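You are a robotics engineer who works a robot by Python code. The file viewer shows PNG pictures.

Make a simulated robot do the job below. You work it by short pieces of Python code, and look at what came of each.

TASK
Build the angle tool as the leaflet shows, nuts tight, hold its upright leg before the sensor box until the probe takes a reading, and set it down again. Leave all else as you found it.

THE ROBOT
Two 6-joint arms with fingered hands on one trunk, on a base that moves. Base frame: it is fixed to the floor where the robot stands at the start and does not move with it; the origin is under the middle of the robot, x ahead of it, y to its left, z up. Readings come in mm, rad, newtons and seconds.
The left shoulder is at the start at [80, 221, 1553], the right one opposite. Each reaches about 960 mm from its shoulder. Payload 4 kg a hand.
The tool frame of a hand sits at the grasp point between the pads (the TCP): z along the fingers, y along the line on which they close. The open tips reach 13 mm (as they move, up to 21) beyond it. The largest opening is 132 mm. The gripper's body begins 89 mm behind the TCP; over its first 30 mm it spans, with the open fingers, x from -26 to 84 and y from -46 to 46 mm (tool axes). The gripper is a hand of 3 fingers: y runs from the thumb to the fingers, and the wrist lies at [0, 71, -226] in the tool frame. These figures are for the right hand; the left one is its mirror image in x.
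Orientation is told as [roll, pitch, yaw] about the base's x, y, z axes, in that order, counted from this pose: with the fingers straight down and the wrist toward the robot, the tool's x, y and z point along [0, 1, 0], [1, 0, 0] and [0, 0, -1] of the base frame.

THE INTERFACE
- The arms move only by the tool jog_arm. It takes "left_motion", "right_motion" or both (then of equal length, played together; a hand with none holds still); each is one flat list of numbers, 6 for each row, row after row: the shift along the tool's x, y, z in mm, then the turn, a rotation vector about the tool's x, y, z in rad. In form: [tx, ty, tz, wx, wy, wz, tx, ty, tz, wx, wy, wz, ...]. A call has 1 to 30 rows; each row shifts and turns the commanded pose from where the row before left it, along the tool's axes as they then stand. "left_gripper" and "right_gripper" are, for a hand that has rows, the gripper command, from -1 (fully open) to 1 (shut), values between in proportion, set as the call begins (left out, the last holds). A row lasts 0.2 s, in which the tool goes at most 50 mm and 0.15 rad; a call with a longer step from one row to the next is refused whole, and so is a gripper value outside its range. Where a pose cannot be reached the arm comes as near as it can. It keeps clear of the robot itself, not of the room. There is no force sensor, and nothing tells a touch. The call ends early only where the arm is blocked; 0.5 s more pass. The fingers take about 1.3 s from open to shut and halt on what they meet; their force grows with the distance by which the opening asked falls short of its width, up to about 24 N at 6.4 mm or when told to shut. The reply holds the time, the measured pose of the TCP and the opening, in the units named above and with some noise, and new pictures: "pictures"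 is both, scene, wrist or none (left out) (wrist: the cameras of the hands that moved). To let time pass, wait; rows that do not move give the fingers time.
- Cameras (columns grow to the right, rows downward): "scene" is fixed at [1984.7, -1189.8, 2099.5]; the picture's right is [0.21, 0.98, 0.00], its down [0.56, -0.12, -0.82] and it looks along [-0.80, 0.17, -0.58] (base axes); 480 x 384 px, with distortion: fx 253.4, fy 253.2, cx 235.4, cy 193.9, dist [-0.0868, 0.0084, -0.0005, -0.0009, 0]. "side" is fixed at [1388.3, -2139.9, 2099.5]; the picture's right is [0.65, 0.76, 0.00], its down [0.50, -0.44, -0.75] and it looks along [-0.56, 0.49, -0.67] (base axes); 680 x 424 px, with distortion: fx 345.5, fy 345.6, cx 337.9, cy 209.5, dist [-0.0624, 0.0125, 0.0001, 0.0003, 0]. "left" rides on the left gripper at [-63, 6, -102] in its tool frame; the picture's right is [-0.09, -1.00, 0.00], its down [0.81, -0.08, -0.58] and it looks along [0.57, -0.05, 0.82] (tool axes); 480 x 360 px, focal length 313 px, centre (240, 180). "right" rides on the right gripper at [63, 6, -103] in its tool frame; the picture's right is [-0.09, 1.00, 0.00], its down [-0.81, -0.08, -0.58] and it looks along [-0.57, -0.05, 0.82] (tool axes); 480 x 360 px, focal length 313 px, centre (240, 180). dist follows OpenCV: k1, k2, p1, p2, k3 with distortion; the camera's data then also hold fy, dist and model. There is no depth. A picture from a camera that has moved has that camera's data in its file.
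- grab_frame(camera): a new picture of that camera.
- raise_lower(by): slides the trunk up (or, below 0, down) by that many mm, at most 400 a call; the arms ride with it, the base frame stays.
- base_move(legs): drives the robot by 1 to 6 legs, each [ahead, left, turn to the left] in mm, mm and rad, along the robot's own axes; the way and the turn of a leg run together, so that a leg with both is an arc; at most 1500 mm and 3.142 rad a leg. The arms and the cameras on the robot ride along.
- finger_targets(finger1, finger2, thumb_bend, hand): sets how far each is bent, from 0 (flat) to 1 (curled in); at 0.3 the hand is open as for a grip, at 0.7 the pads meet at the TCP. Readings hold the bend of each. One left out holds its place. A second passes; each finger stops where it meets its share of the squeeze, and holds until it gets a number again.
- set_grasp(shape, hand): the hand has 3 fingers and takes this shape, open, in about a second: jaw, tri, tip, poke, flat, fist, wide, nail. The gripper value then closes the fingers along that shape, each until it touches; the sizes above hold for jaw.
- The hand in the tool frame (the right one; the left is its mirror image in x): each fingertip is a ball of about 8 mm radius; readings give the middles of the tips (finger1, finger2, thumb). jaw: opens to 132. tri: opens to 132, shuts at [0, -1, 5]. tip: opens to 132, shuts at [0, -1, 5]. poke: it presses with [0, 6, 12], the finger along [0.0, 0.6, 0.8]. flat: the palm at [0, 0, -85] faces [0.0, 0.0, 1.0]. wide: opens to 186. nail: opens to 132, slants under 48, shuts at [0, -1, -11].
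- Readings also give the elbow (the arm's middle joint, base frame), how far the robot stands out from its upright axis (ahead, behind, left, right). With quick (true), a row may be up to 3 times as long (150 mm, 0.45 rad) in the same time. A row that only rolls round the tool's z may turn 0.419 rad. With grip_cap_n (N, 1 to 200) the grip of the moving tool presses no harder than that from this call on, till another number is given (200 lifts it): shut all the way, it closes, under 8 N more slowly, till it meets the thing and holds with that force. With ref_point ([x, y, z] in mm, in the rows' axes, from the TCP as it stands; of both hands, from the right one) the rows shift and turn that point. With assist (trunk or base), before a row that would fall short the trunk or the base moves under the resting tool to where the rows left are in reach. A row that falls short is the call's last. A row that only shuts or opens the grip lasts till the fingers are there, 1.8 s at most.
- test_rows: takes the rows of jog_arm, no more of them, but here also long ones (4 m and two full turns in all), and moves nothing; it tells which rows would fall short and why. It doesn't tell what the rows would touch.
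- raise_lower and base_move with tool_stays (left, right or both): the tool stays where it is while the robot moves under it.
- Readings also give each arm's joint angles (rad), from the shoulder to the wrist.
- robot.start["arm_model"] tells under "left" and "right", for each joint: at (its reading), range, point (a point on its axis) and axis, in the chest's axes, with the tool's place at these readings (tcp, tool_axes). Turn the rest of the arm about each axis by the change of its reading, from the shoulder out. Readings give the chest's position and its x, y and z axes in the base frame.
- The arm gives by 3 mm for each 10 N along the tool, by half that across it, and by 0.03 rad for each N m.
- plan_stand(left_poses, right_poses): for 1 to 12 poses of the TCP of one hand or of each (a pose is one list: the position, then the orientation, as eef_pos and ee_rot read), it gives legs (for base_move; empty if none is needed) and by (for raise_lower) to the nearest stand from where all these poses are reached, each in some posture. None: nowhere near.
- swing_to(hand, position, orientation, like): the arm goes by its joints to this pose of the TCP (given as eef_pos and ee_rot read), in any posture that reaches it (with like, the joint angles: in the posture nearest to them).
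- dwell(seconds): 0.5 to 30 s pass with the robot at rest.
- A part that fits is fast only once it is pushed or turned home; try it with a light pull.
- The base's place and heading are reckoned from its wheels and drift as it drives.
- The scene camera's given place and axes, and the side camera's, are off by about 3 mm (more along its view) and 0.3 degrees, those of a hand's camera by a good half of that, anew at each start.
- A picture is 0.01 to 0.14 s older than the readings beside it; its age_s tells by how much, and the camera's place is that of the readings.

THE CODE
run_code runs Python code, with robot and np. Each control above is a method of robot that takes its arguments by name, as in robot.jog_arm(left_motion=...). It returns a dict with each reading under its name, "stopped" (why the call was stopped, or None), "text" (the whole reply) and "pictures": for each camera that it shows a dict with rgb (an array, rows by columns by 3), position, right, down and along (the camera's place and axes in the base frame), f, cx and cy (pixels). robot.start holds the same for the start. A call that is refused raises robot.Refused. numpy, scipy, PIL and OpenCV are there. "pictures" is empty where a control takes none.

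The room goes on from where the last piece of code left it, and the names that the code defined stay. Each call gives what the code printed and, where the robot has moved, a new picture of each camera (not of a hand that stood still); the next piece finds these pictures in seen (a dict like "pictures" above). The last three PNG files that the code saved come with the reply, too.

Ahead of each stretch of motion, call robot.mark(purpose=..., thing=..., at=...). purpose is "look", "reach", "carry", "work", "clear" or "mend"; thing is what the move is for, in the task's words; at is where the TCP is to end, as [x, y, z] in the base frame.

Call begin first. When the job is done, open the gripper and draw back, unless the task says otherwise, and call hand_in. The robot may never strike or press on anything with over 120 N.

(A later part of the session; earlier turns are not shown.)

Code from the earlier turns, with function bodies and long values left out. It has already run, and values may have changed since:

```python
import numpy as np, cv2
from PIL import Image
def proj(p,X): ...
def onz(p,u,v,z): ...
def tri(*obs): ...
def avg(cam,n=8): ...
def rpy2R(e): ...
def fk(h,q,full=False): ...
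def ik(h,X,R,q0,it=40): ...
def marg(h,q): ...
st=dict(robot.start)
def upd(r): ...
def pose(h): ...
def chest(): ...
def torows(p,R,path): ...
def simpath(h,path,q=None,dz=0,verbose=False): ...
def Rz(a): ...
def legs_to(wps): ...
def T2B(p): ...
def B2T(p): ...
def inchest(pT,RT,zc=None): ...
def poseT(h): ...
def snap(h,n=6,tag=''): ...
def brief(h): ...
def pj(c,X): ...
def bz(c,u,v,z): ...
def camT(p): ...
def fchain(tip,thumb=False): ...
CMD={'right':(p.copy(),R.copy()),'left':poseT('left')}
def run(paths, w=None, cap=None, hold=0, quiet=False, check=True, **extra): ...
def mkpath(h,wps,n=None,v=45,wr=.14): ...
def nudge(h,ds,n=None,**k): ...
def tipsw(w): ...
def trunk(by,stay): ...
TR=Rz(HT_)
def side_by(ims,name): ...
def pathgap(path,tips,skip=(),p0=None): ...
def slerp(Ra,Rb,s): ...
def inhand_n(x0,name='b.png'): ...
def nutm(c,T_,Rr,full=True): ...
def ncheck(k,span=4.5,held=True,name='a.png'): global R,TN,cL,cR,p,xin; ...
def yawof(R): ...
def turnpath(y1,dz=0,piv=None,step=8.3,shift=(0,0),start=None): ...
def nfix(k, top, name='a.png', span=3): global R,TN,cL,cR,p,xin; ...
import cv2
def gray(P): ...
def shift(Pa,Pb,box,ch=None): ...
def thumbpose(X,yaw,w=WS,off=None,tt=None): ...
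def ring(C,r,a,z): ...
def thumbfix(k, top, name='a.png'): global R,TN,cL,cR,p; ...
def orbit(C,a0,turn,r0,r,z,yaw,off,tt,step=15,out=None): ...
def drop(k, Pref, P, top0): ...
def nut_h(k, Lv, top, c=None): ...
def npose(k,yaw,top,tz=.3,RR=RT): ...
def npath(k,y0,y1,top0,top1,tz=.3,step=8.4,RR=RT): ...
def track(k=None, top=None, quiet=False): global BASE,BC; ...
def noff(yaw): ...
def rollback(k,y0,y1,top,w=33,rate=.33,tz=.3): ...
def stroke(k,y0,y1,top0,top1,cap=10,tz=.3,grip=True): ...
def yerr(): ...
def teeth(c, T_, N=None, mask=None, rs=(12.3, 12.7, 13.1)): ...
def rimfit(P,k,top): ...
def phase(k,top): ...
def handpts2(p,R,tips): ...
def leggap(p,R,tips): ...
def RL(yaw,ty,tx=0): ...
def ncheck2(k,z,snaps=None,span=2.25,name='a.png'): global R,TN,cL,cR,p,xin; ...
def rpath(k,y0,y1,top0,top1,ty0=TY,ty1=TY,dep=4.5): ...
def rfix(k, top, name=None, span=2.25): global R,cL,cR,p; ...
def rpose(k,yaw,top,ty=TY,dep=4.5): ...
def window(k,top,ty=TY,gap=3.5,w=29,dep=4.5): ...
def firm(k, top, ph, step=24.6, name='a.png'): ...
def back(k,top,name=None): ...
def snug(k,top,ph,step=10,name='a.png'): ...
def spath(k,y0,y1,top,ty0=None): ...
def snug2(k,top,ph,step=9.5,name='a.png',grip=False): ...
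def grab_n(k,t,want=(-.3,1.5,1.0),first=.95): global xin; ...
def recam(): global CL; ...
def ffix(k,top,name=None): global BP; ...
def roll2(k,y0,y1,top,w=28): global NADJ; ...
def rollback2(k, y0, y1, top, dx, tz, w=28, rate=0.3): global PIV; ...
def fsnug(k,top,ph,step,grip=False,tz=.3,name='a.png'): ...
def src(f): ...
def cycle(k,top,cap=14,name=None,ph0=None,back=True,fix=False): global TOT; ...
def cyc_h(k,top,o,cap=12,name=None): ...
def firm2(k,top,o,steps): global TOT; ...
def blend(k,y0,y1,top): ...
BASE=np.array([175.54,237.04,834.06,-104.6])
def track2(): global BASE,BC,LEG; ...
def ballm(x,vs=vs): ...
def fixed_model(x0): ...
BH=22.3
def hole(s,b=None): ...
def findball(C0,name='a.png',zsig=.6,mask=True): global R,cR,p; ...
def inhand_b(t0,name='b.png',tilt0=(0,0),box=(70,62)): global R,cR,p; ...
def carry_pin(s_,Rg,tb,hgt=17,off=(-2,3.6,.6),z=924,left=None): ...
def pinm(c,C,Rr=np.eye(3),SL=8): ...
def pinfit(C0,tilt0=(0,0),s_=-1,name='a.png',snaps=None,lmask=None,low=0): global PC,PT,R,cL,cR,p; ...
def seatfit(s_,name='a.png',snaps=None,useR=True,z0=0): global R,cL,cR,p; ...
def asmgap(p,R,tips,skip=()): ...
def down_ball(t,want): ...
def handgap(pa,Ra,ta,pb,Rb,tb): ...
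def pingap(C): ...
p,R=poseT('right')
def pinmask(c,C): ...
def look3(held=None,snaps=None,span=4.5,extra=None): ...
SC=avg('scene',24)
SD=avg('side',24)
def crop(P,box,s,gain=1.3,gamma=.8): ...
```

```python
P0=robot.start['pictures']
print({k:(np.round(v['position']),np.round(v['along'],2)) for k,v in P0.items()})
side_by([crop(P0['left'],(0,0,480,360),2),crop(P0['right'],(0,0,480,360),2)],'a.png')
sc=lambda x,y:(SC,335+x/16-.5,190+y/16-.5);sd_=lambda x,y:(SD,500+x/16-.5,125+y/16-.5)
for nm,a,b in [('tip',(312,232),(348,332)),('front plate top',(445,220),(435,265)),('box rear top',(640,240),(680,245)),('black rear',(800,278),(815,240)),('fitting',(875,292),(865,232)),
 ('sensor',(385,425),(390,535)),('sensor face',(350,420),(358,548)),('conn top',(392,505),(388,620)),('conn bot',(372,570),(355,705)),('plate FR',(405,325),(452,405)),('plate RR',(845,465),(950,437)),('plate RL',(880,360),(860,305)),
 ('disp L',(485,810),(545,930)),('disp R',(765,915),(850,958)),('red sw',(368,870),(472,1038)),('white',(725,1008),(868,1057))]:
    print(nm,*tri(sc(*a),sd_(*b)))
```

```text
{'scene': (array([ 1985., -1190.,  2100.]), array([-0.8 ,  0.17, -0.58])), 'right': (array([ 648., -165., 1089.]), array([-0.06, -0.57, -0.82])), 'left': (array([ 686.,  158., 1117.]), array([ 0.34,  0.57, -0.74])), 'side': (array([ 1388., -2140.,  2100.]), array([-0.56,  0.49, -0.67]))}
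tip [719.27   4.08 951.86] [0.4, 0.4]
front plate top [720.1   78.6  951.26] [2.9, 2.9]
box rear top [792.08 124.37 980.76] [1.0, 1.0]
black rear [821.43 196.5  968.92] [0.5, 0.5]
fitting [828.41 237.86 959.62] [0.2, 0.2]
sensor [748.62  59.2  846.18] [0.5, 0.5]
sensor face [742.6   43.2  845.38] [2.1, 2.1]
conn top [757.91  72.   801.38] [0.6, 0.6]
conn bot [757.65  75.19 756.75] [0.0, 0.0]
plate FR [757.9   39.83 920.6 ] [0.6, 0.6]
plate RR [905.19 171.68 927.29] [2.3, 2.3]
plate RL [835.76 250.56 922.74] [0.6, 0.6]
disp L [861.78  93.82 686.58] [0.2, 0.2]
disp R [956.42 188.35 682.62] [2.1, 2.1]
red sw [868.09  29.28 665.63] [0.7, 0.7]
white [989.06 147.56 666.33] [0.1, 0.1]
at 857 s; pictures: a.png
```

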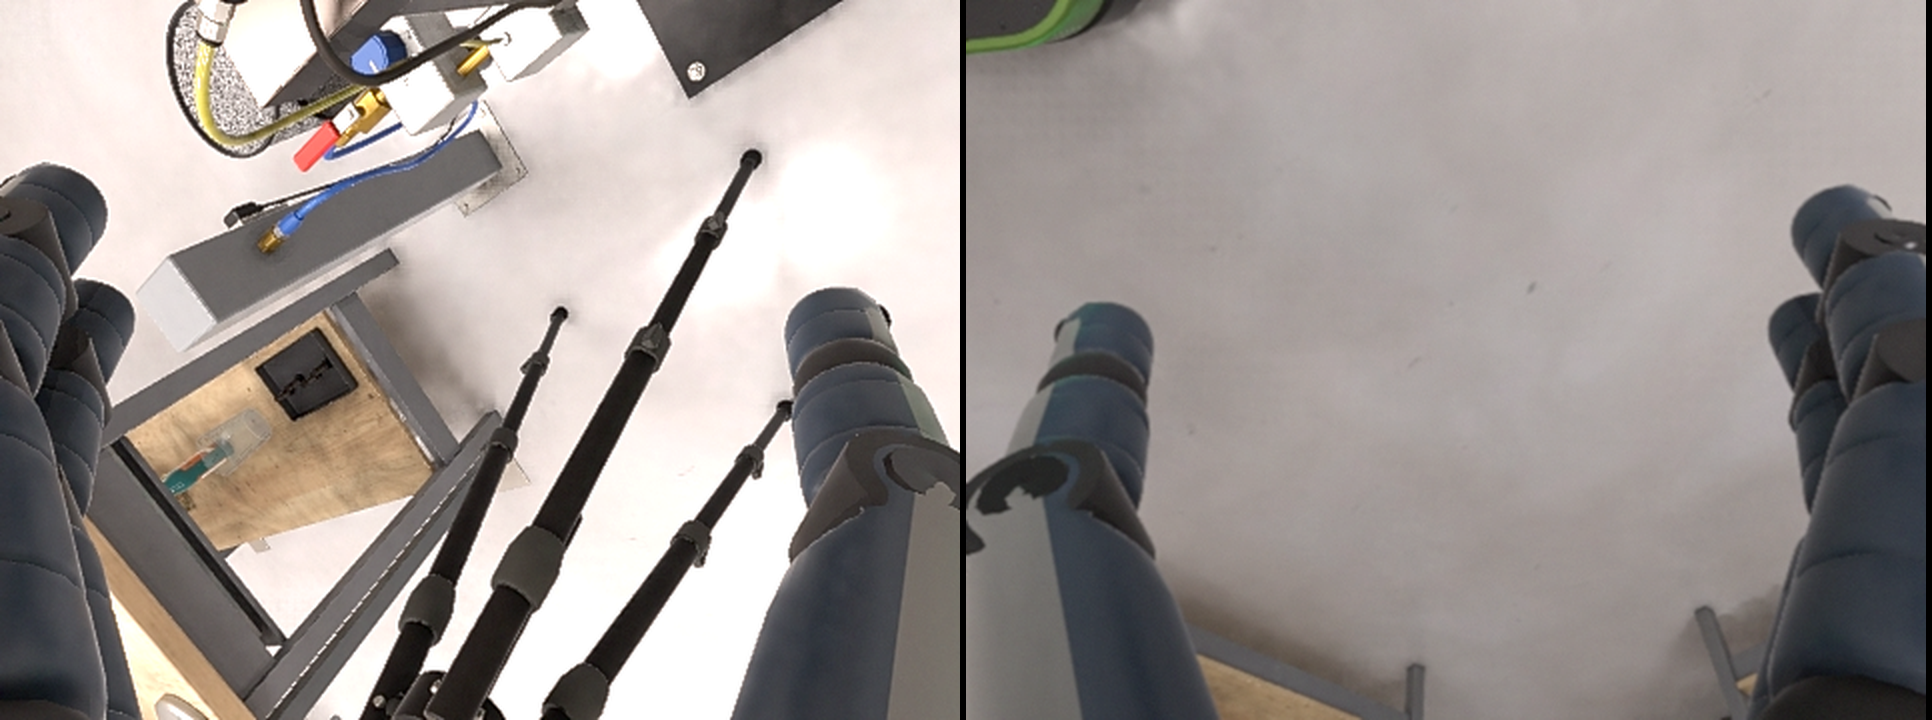

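```python
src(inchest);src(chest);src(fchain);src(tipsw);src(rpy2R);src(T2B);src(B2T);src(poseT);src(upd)
def gripR(s_,th,ph):
    # s_=-1: right hand at the right end, +1: left hand; in the plate's axes (v,u,z); fingers below
    th,ph=np.radians([th,ph]);h=np.array([np.sin(ph),-s_*np.cos(ph),0]);z=h*np.cos(th)-np.array([0,0,np.sin(th)]);y=-h*np.sin(th)-np.array([0,0,np.cos(th)])
    return np.c_[np.cross(y,z),y,z]
seeds=[(a,b) for a in(-2.2,-1.4,-.6,0,.6,1.4,2.2) for b in(-2.6,-1.5,0,1.5,2.6)]
def allsol(h,X,R):
    sg=1 if h=='right' else -1;az=np.arctan2(X[1]+sg*221,X[0]-74);out=[]
    for q5,q7 in seeds:
        for q6 in(-1.3,1.0):
            q,ok=ik(h,X,R,[-sg*az,.3,0,1.3,q5,q6,q7],50)
            if ok:
                q[[0,4,6]]=(q[[0,4,6]]+np.pi)%(2*np.pi)-np.pi
                if marg(h,q)>-.15 and not any(np.abs(q-o_).max()<.05 for o_ in out): out.append(q)
    return sorted(out,key=lambda q:-marg(h,q))
print(st['chest position'],st['robot x, y, heading'])
for th in(30,40):
    for ph in(0,25):
        X=np.array([465,-70,869-1555.]);sol=allsol('right',X,gripR(-1,th,ph));print(th,ph,[(q.round(2),round(marg('right',q),2)) for q in sol])
```

```text
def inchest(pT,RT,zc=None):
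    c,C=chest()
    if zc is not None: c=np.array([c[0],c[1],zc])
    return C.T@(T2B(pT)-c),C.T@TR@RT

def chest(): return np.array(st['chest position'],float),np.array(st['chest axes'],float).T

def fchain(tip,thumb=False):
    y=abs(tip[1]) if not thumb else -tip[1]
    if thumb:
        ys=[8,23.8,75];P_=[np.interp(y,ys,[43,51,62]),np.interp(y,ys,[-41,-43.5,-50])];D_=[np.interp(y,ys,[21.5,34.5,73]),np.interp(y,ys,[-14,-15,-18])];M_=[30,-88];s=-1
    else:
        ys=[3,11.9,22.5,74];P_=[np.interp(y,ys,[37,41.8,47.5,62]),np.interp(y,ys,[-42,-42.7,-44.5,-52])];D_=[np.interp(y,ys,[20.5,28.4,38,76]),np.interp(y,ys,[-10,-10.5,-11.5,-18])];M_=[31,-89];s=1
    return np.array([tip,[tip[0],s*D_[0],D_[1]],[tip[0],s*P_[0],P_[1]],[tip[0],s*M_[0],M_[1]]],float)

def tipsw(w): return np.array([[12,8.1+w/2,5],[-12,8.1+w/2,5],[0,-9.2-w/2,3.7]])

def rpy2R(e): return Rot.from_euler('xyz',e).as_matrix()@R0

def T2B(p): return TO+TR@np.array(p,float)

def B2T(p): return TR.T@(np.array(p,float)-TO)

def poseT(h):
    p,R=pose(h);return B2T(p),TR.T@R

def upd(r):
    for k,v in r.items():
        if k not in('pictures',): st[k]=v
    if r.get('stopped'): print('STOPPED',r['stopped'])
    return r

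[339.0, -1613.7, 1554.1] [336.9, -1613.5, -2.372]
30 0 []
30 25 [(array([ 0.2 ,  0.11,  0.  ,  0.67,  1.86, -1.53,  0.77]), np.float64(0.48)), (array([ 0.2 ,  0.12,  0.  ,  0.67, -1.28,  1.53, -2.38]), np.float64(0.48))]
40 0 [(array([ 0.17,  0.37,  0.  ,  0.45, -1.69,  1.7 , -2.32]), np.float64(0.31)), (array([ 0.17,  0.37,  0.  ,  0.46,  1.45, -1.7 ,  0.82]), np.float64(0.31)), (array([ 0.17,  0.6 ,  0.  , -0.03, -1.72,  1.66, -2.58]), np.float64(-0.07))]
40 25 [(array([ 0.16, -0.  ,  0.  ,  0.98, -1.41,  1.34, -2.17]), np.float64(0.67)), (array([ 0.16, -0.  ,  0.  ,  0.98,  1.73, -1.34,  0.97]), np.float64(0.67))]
at 857 s; pictures: none, as the robot has not moved
```

```python
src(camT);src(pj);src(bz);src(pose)
Rr_=RL(113,-28);Rl_=Rz(np.radians(52))@CMD['left'][1]
RB=B2T(np.r_[st['robot x, y, heading'][:2],0]);print(RB)
CAMR=np.array([63,6,-103.]);CAML=np.array([-63,6,-102.])
pr=np.array([RB[0]+400,RB[1]-175,1085])-Rr_@CAMR;pl_=np.array([RB[0]+385,RB[1]+235,1060])-Rl_@CAML
print(pr,pl_,Rr_@[-.57,-.05,.82],Rl_@[.57,-.05,.82])
p0,R0_=CMD['right'];l0,L0=CMD['left']
pathR=mkpath('right',[(p0+[0,0,26],R0_),(p0+[-2,-25,62],slerp(R0_,Rr_,.25)),(pr,Rr_)],n=[1,1,6])
pathL=mkpath('left',[(l0+[0,6,14],L0),(pl_,Rl_)],n=[1,7])
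print([float(m) for m in simpath('right',[(T2B(a),TR@b) for a,b in pathR])[0]],[float(m) for m in simpath('left',[(T2B(a),TR@b) for a,b in pathL])[0]])
print([handgap(a,b,tipsw(4),c_,d_,np.array(st['left_fingertips'])) for (a,b),(c_,d_) in zip(pathR,pathL)])
print(pathgap(pathR,tipsw(2),skip=('p1',)),[min(asmgap(a,b,np.array(st['left_fingertips'])).values()) for a,b in pathL])
print(robot.test_rows(right_motion=torows(*CMD['right'],pathR),left_motion=torows(*CMD['left'],pathL))['text'])
print({k:v for k,v in st.items() if 'stand' in k or 'ahead' in k or 'elbow' in k})
```

```text
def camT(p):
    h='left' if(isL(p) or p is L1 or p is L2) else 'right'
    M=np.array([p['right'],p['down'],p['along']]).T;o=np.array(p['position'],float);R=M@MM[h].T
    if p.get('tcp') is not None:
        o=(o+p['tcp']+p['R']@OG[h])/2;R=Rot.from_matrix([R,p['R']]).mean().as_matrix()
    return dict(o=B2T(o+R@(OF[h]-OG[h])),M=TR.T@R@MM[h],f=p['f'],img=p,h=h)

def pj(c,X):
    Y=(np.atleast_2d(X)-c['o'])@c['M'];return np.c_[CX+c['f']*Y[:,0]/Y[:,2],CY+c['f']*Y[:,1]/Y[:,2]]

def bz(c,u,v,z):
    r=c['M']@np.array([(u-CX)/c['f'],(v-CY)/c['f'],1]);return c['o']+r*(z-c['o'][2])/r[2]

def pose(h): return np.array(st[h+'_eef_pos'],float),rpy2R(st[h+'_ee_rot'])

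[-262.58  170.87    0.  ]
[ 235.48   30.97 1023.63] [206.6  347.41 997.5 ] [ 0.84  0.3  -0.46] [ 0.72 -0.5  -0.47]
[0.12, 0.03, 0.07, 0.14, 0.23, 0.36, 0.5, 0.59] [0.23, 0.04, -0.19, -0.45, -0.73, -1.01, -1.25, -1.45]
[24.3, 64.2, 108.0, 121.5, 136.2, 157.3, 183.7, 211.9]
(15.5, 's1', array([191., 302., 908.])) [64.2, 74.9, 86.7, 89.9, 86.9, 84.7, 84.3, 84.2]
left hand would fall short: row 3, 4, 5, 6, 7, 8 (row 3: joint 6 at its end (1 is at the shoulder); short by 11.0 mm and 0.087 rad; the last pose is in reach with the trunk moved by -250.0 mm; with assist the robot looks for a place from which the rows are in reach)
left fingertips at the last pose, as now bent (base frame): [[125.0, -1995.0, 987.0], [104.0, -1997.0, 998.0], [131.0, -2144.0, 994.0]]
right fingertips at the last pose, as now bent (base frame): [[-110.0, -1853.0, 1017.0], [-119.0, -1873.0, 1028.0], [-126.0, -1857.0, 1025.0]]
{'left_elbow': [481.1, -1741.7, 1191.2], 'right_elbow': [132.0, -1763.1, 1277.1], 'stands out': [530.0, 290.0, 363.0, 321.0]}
at 857 s; pictures: scene, side
```

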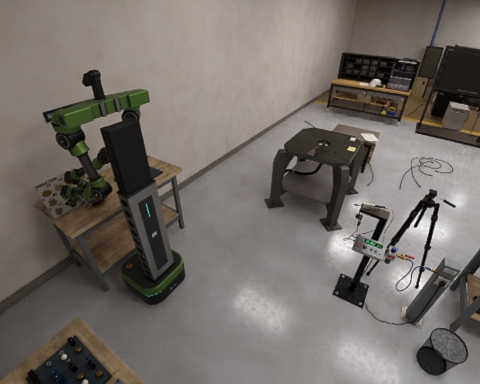

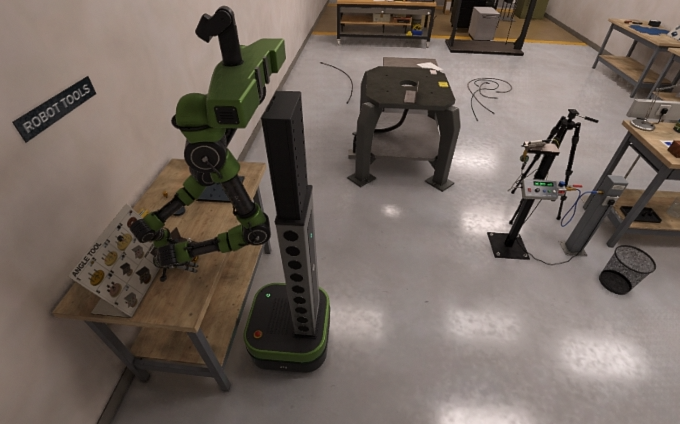

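```python
simpath('left',[(T2B(a),TR@b) for a,b in pathL],verbose=True)
qL=np.array(st['left_joint angles']);print(qL)
Xg=np.array([465,125,925-1555.]);print([(q.round(2)) for q in allsol('left',Xg,gripR(1,38,25))])
qG=[q for q in allsol('left',Xg,gripR(1,38,25)) if q[5]<0][0]
for s in np.linspace(0,1,11):
    q=qL+(qG-qL)*s;x,r=fk('left',q)[:2];print(round(s,1),q.round(2),(x+[0,0,1555]).round(),'cam',(x+r@CAML+[0,0,1555]).round(),'looks',(r@[.57,-.05,.82]).round(2),'z',r[:,2].round(2))
```

```text
[ 0.33 -0.35  0.    1.88  0.68 -1.03  2.77] 0.23
[ 0.28 -0.36  0.    1.91  0.58 -0.94  2.96] 0.04
[ 0.22 -0.37  0.    1.94  0.44 -0.86  3.19] -0.19
[ 0.15 -0.37  0.    1.97  0.26 -0.82  3.45] -0.45
[ 0.07 -0.36  0.    1.99  0.05 -0.81  3.73] -0.73
[-0.   -0.35  0.    2.   -0.15 -0.85  4.01] -1.01
[-0.07 -0.32  0.    2.01 -0.32 -0.93  4.25] -1.25
[-0.14 -0.29  0.    2.01 -0.46 -1.03  4.45] -1.45
[ 0.32 -0.36  0.    1.84  0.7  -0.98  2.74]
[array([ 0.34, -0.06,  0.  ,  1.22,  1.64, -1.5 ,  1.16]), array([ 0.34, -0.06,  0.  ,  1.22, -1.5 ,  1.5 , -1.98])]
0.0 [ 0.32 -0.36  0.    1.84  0.7  -0.98  2.74] [377. 195. 924.] cam [371. 298. 987.] looks [ 0.05 -0.88 -0.47] z [ 0.   -0.45 -0.89]
0.1 [ 0.32 -0.33  0.    1.78  0.79 -1.03  2.59] [376. 187. 914.] cam [382. 290. 975.] looks [-0.05 -0.89 -0.46] z [-0.03 -0.46 -0.89]
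0.2 [ 0.32 -0.3   0.    1.72  0.88 -1.09  2.43] [378. 178. 906.] cam [394. 281. 965.] looks [-0.14 -0.88 -0.45] z [-0.05 -0.48 -0.88]
0.3 [ 0.33 -0.27  0.    1.66  0.98 -1.14  2.27] [381. 170. 900.] cam [406. 272. 958.] looks [-0.22 -0.87 -0.44] z [-0.06 -0.49 -0.87]
0.4 [ 0.33 -0.24  0.    1.59  1.07 -1.19  2.11] [387. 162. 896.] cam [418. 263. 953.] looks [-0.28 -0.86 -0.43] z [-0.04 -0.51 -0.86]
0.5 [ 0.33 -0.21  0.    1.53  1.17 -1.24  1.95] [395. 154. 894.] cam [431. 253. 951.] looks [-0.32 -0.84 -0.43] z [-0.01 -0.54 -0.84]
0.6 [ 0.33 -0.18  0.    1.47  1.26 -1.29  1.79] [406. 146. 894.] cam [443. 245. 952.] looks [-0.35 -0.83 -0.44] z [ 0.03 -0.57 -0.82]
0.7 [ 0.33 -0.15  0.    1.41  1.36 -1.34  1.63] [418. 139. 898.] cam [455. 237. 956.] looks [-0.35 -0.83 -0.44] z [ 0.09 -0.61 -0.79]
0.8 [ 0.34 -0.12  0.    1.34  1.45 -1.39  1.48] [432. 133. 904.] cam [467. 232. 962.] looks [-0.33 -0.83 -0.46] z [ 0.16 -0.64 -0.75]
0.9 [ 0.34 -0.09  0.    1.28  1.55 -1.45  1.32] [448. 128. 913.] cam [477. 228. 972.] looks [-0.29 -0.84 -0.46] z [ 0.24 -0.68 -0.69]
1.0 [ 0.34 -0.06  0.    1.22  1.64 -1.5   1.16] [465. 125. 925.] cam [487. 228. 983.] looks [-0.23 -0.85 -0.47] z [ 0.33 -0.71 -0.62]
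at 857 s; pictures: none, as the robot has not moved
```

```python
def rpts():
    c,C=chest();pts={}
    for h in('left','right'):
        x,r,pp,ax=fk(h,np.array(st[h+'_joint angles']),True)
        for i,q_ in enumerate(pp): pts[h[0]+str(i)]=c+C@q_
        pts[h[0]+'T']=c+C@x
    return pts
def drawpts(P,pts,box,s,lines=()):
    im=crop(P,box,s).copy()
    for k,X in pts.items():
        u,v=proj(P,X)[0];a=(int((u-box[0]+.5)*s),int((v-box[1]+.5)*s));cv2.circle(im,a,4,(255,0,0),-1);cv2.putText(im,k,(a[0]+5,a[1]-5),0,.55,(255,255,0),1,cv2.LINE_AA)
    for L_ in lines:
        uv=(proj(P,L_)-box[:2]+.5)*s;cv2.polylines(im,[(uv*16).astype(np.int32)],False,(0,255,255),1,cv2.LINE_AA,4)
    return im
pts=rpts();pts.update({'pin':T2B(hole(-1)+[0,0,BH]),'trayh':T2B([102.3,-223.7,837.3])})
x_,y_,h_=st['robot x, y, heading'];ring=np.array([[x_+250*np.cos(t),y_+250*np.sin(t),0] for t in np.linspace(0,6.3,40)])
edge=np.array([T2B([0,l,821.4]) for l in np.linspace(-600,700,20)])
side_by([drawpts(SD,pts,(110,0,350,380),4,[ring,edge]),drawpts(SC,pts,(25,55,205,315),5,[ring,edge])],'a.png')
print(pts)
```

```text
{'l0': array([  440.38, -1823.45,  1657.89]), 'l1': array([  440.07, -1823.64,  1554.29]), 'l2': array([  482.69, -1739.77,  1189.36]), 'l3': array([  433.89, -1833.89,  1142.7 ]), 'l4': array([  327.34, -2039.75,  1123.94]), 'l5': array([  277.98, -2053.72,  1076.34]), 'lT': array([  204.88, -2016.1 ,   923.08]), 'r0': array([  132.17, -1507.06,  1658.25]), 'r1': array([  131.85, -1507.25,  1554.65]), 'r2': array([  133.38, -1761.32,  1276.25]), 'r3': array([  134.06, -1853.28,  1205.9 ]), 'r4': array([  135.99, -2074.06,  1132.9 ]), 'r5': array([  110.86, -2039.14,  1077.73]), 'rT': array([  102.61, -2020.74,   905.04]), 'pin': array([   38.13, -1911.25,   893.56]), 'trayh':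 array([ -199.76, -1584.86,   837.3 ])}
at 857 s; pictures: a.png
```

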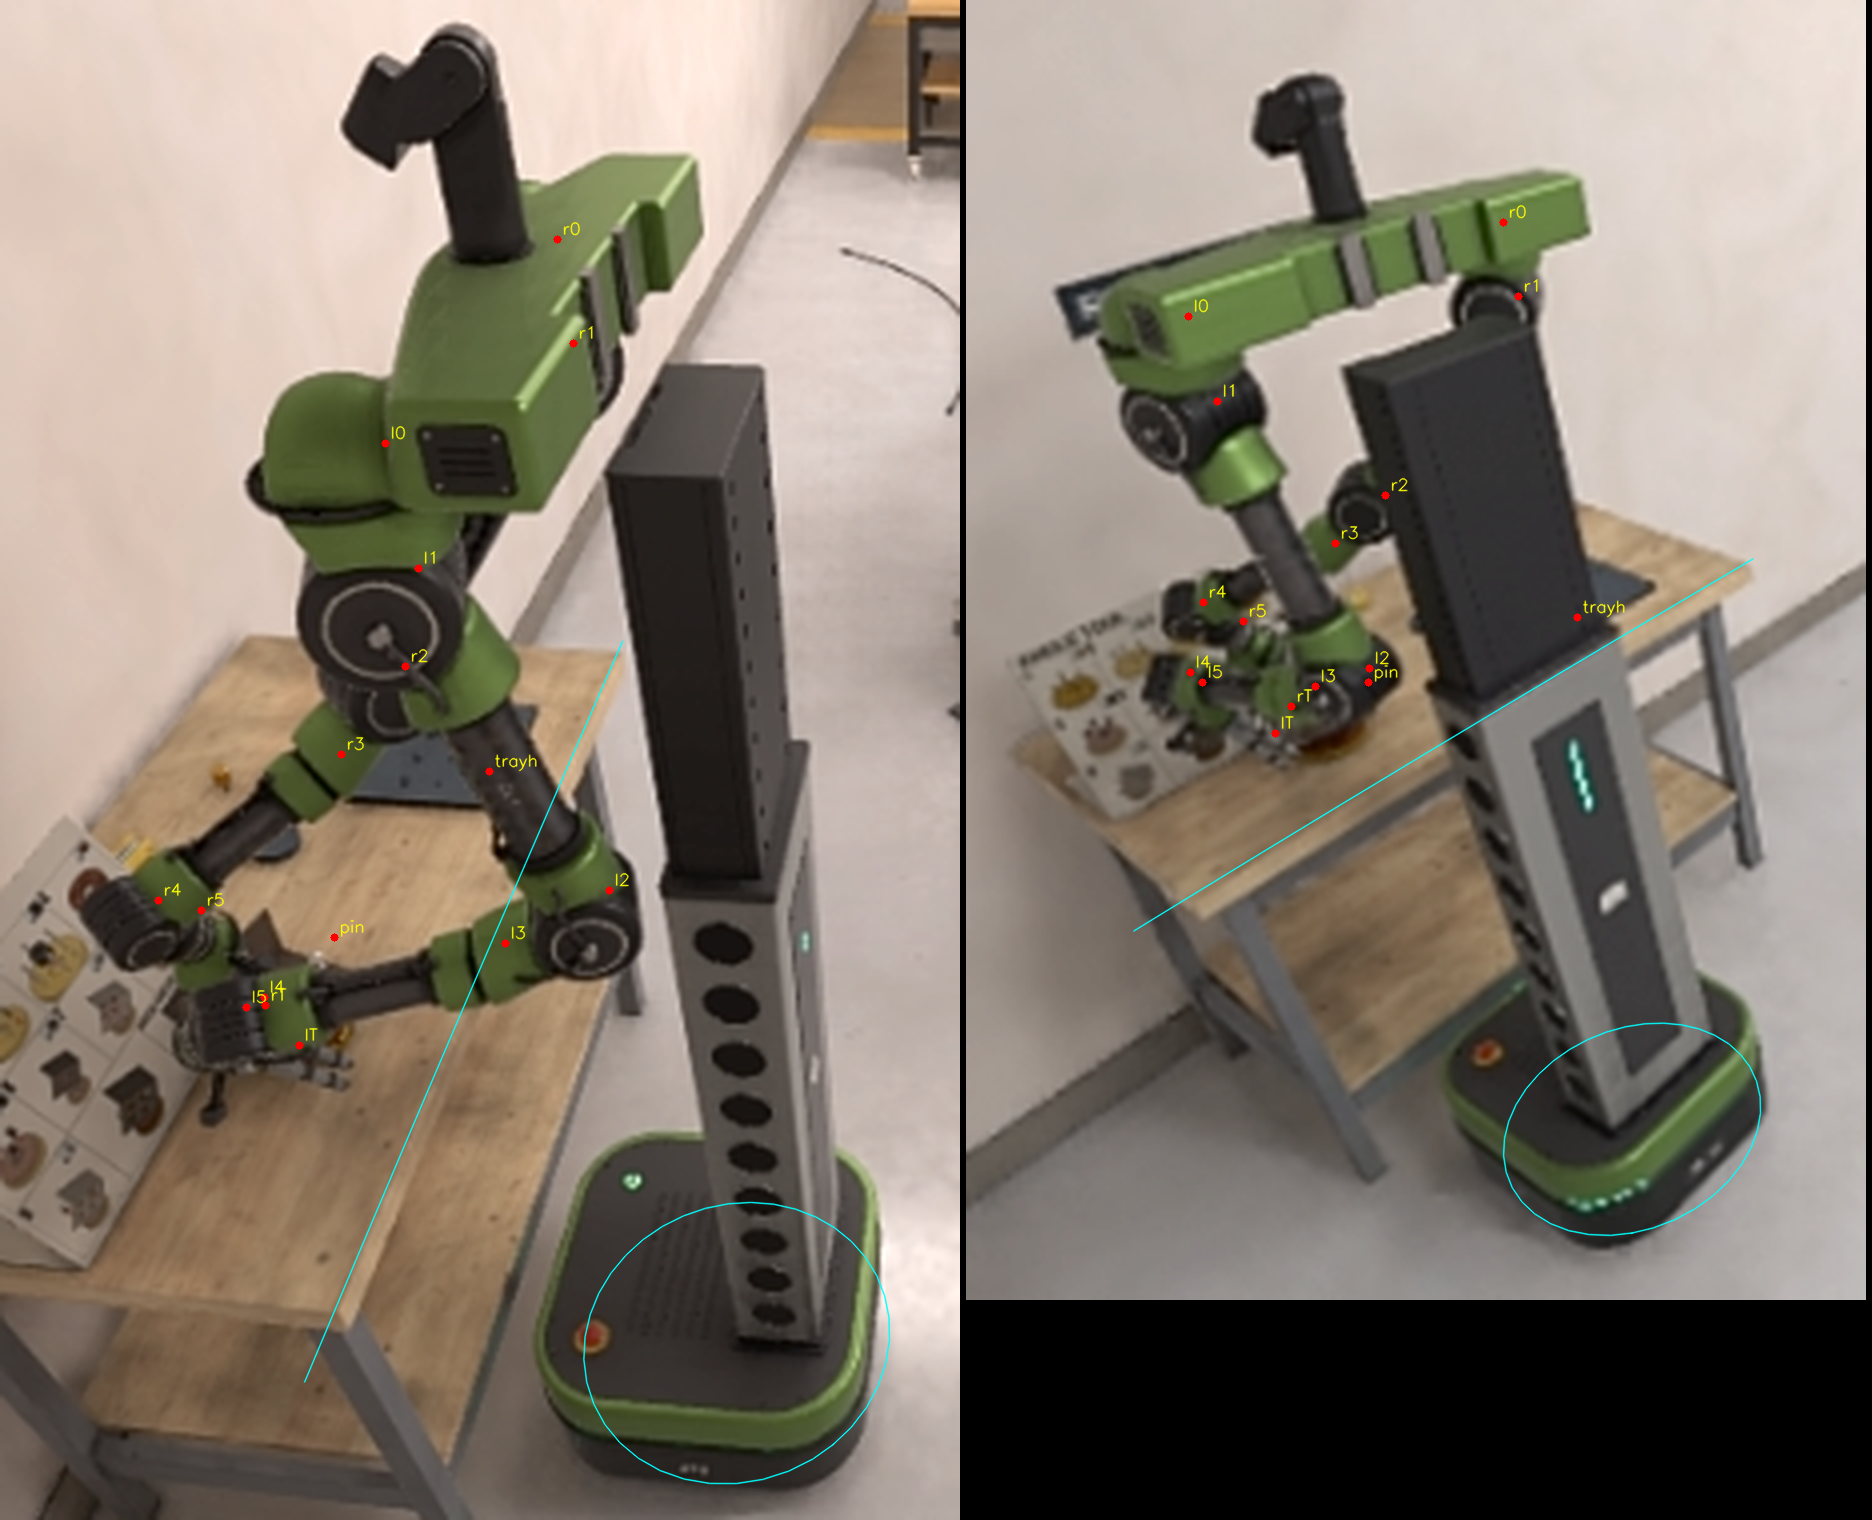

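```python
for yaw_,ah,zc_ in ((72,350,1085),(72,400,1085),(80,400,1060)):
    Rr_=RL(yaw_,-28);pr=np.array([RB[0]+ah,RB[1]-190,zc_])-Rr_@CAMR
    p0,R0_=CMD['right']
    pathR=mkpath('right',[(p0+[0,0,26],R0_),(p0+[-2,-25,56],slerp(R0_,Rr_,.3)),(pr,Rr_)],n=[1,1,7])
    ms,q=simpath('right',[(T2B(a),TR@b) for a,b in pathR]);print(yaw_,ah,pr,[float(m) for m in ms],q)
l0,L0=CMD['left'];Rl_=Rz(np.radians(4))@L0;pl_=l0+[25,0,70]
pathL=mkpath('left',[(l0+[0,4,12],L0),(pl_,Rl_)],n=[1,8]);print([float(m) for m in simpath('left',[(T2B(a),TR@b) for a,b in pathL])[0]])
```

```text
72 350 [ 184.46  -56.97 1023.63] [0.12, -0.03, -0.07, -0.08, -0.07, -0.03, 0.03, 0.1, 0.2] [-0.3  -0.19  0.    2.   -0.85 -1.81 -0.99]
72 400 [ 234.46  -56.97 1023.63] [0.12, -0.03, -0.06, -0.06, -0.04, 0.0, 0.06, 0.14, 0.23] [-0.26 -0.06  0.    1.87 -0.85 -1.78 -1.02]
80 400 [238.78 -43.1  998.63] [0.12, -0.01, -0.02, -0.0, 0.03, 0.09, 0.17, 0.26, 0.37] [-0.27 -0.09  0.    1.83 -0.83 -1.64 -1.05]
[0.23, 0.2, 0.17, 0.14, 0.11, 0.08, 0.05, 0.02, -0.0]
at 857 s; pictures: none, as the robot has not moved
```

```python
robot.mark(purpose='clear',thing='ball pin (second)',at=list(T2B(CMD['right'][0]+[0,0,30])))
trunk(30,None)
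Rr_=RL(77,-28);pr=np.array([RB[0]+385,RB[1]-190,1070])-Rr_@CAMR;p0,R0_=CMD['right']
pathR=mkpath('right',[(p0+[-4,-42,10],RL(87,-7)),(p0+[-4,-130,28],RL(88,-20)),(pr,Rr_)],v=47,wr=.14)
ms,q=simpath('right',[(T2B(a),TR@b) for a,b in pathR]);print(pr,[float(m) for m in ms],q)
ws=[min(132,4+22*(i+1)) for i in range(len(pathR))]
print([min(asmgap(a-[-2,3,-2],b,tipsw(w_)).items(),key=lambda kv:kv[1]) for (a,b),w_ in zip(pathR,ws)])
pl,Rl=poseT('left');print([handgap(a,b,tipsw(w_),pl,Rl,np.array(st['left_fingertips'])) for (a,b),w_ in zip(pathR,ws)])
Lv=snap('left',6);Rv=snap('right',6);side_by([crop(Lv,(0,0,480,360),2)[::-1,::-1],crop(Rv,(0,0,480,360),2,gain=1.6)[::-1,::-1]],'a.png')
```

```text
time: 858.5
left T [119.15 369.65 953.7 ] rpy [ 26.87   0.06 179.82] w 131.9 q [ 0.32 -0.36  1.84  0.7  -0.98  2.74] tips [[-11.8, 74.0, 5.2], [11.8, 74.1, 5.1], [0.1, -75.2, 3.1]] zc 1583.2 t 858.5
  cmd-read [-1.72 -3.21 -1.  ]
right T [195.41 298.32 929.6 ] rpy [ 1.78 -2.06 83.45] w 0.0 q [-0.81  0.64  0.6  -0.37 -1.79 -0.64] tips [[12.4, 4.8, 5.2], [-12.8, 4.4, 5.4], [-0.1, -7.1, 3.9]] zc 1583.2 t 858.5
  cmd-read [-4.09  3.32  1.65]
[ 222.39  -48.37 1008.63] [0.15, 0.12, 0.12, 0.16, 0.17, 0.2, 0.25, 0.3, 0.36] [-0.28 -0.13  0.    1.81 -0.83 -1.65 -0.96]
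[('p1', 24.1), ('p1', 29.3), ('leg', 29.1), ('leg', 31.7), ('leg', 25.7), ('leg', 27.6), ('leg', 43.7), ('leg', 82.3), ('leg', 126.0)]
[32.0, 46.7, 84.1, 120.7, 156.0, 193.7, 238.5, 283.6, 329.0]
at 858 s; pictures: scene, right, left, side, a.png
```

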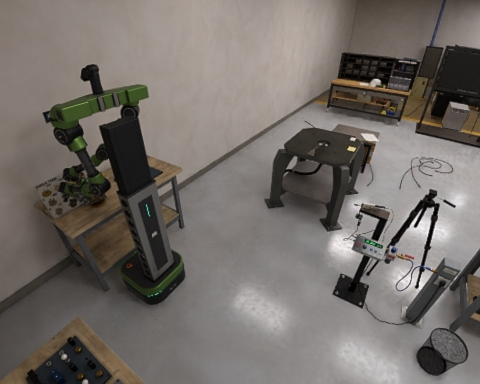

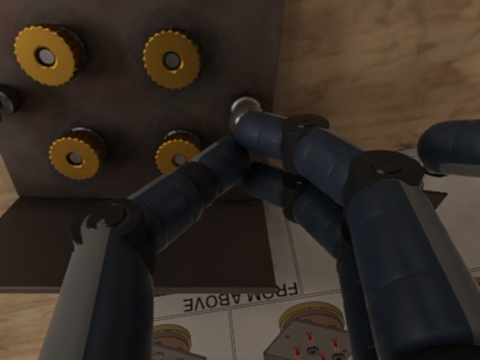

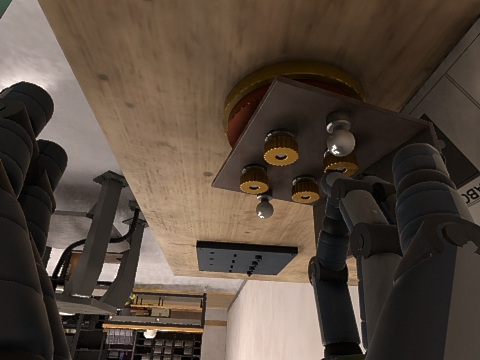

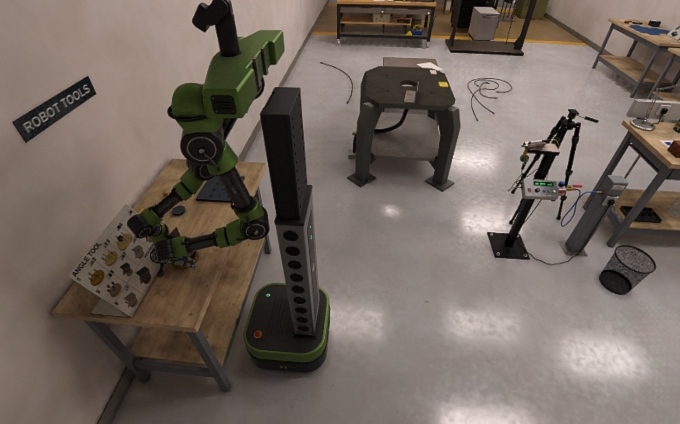

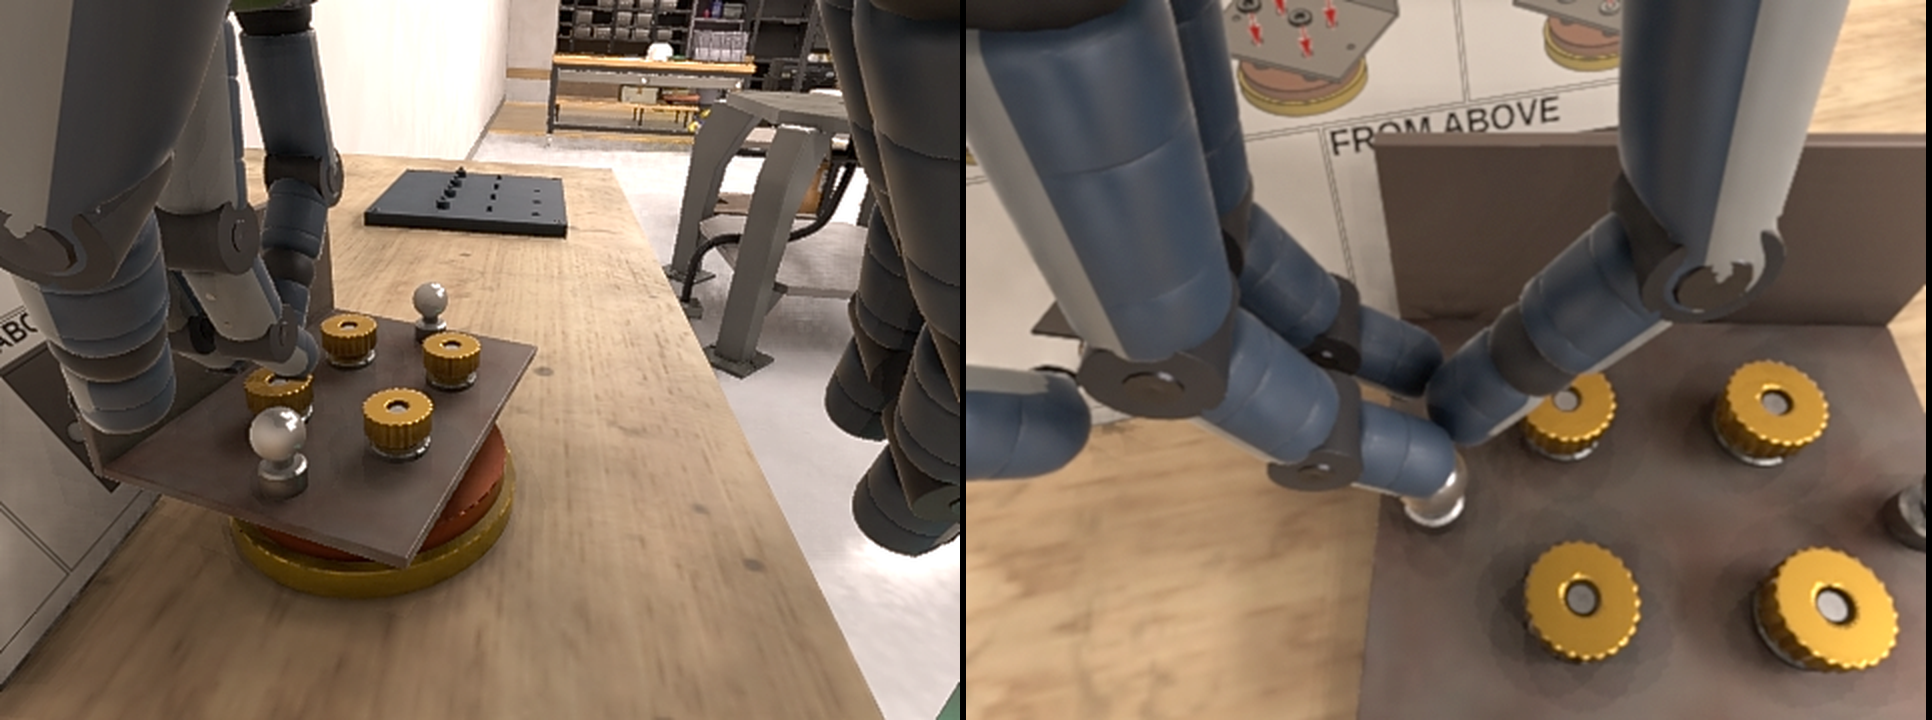

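```python
HOME=dict(odo=np.array(st['robot x, y, heading']),SC=avg('scene',16),SD=avg('side',16),BASE=BASE.copy(),zc=st['chest position'][2])
robot.mark(purpose='look',thing='sensor box and probe',at=[770,-210,1008])
run({'right':pathR},w=132,cap=200)
x_,y_,h_=st['robot x, y, heading']
legs=legs_to([(x_-220*np.cos(h_),y_-220*np.sin(h_),h_-.08),(685,-735,np.radians(105-360))]);print(legs)
r=upd(robot.base_move(legs=legs));print(r['text'][:300]);print(st['robot x, y, heading'],st['time'])
Lv=snap('left',10);Rv=snap('right',10);LOOK=dict(L=Lv,R=Rv,SC=avg('scene',16),SD=avg('side',16),odo=np.array(st['robot x, y, heading']),zc=st['chest position'][2])
Image.fromarray(crop(Rv,(0,0,480,360),4,gain=1.3)[::-1,::-1]).save('a.png');Image.fromarray(crop(Lv,(0,0,480,360),4,gain=1.2)[::-1,::-1]).save('b.png')
```

```text
right T [ 222.24  -51.14 1011.9 ] rpy [-28.25   0.8   76.46] w 131.8 q [-0.28 -0.13  1.82 -0.84 -1.66 -0.96] tips [[11.8, 74.3, 4.4], [-12.4, 74.6, 6.0], [-0.4, -75.1, 3.9]] zc 1584.1 t 861.4
[[-219.88265414920363, -8.799999999999944, -0.08000000000000007], [47.56530116350979, -889.6926411760305, -1.9985895925855406]]
time: 868.0
left_eef_pos: [372.8, -427.5, 952.1]
left_ee_rot: [0.47, 0.001, -1.285]
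left_grip_width: 131.9
left_shape: jaw
left_bend: [0.3, 0.3, 0.3]
left_fingertips: [[-11.8, 74.0, 5.2], [11.8, 74.1, 5.1], [0.1, -75.2, 3.1]]
left_joint angles: [0.321, -0.354, 0.0, 1.845, 0.696, -0.983, 2.745]
left_
[672.6, -735.5, 1.858] 868.0
at 868 s; pictures: scene, right, left, side, a.png, b.png
```

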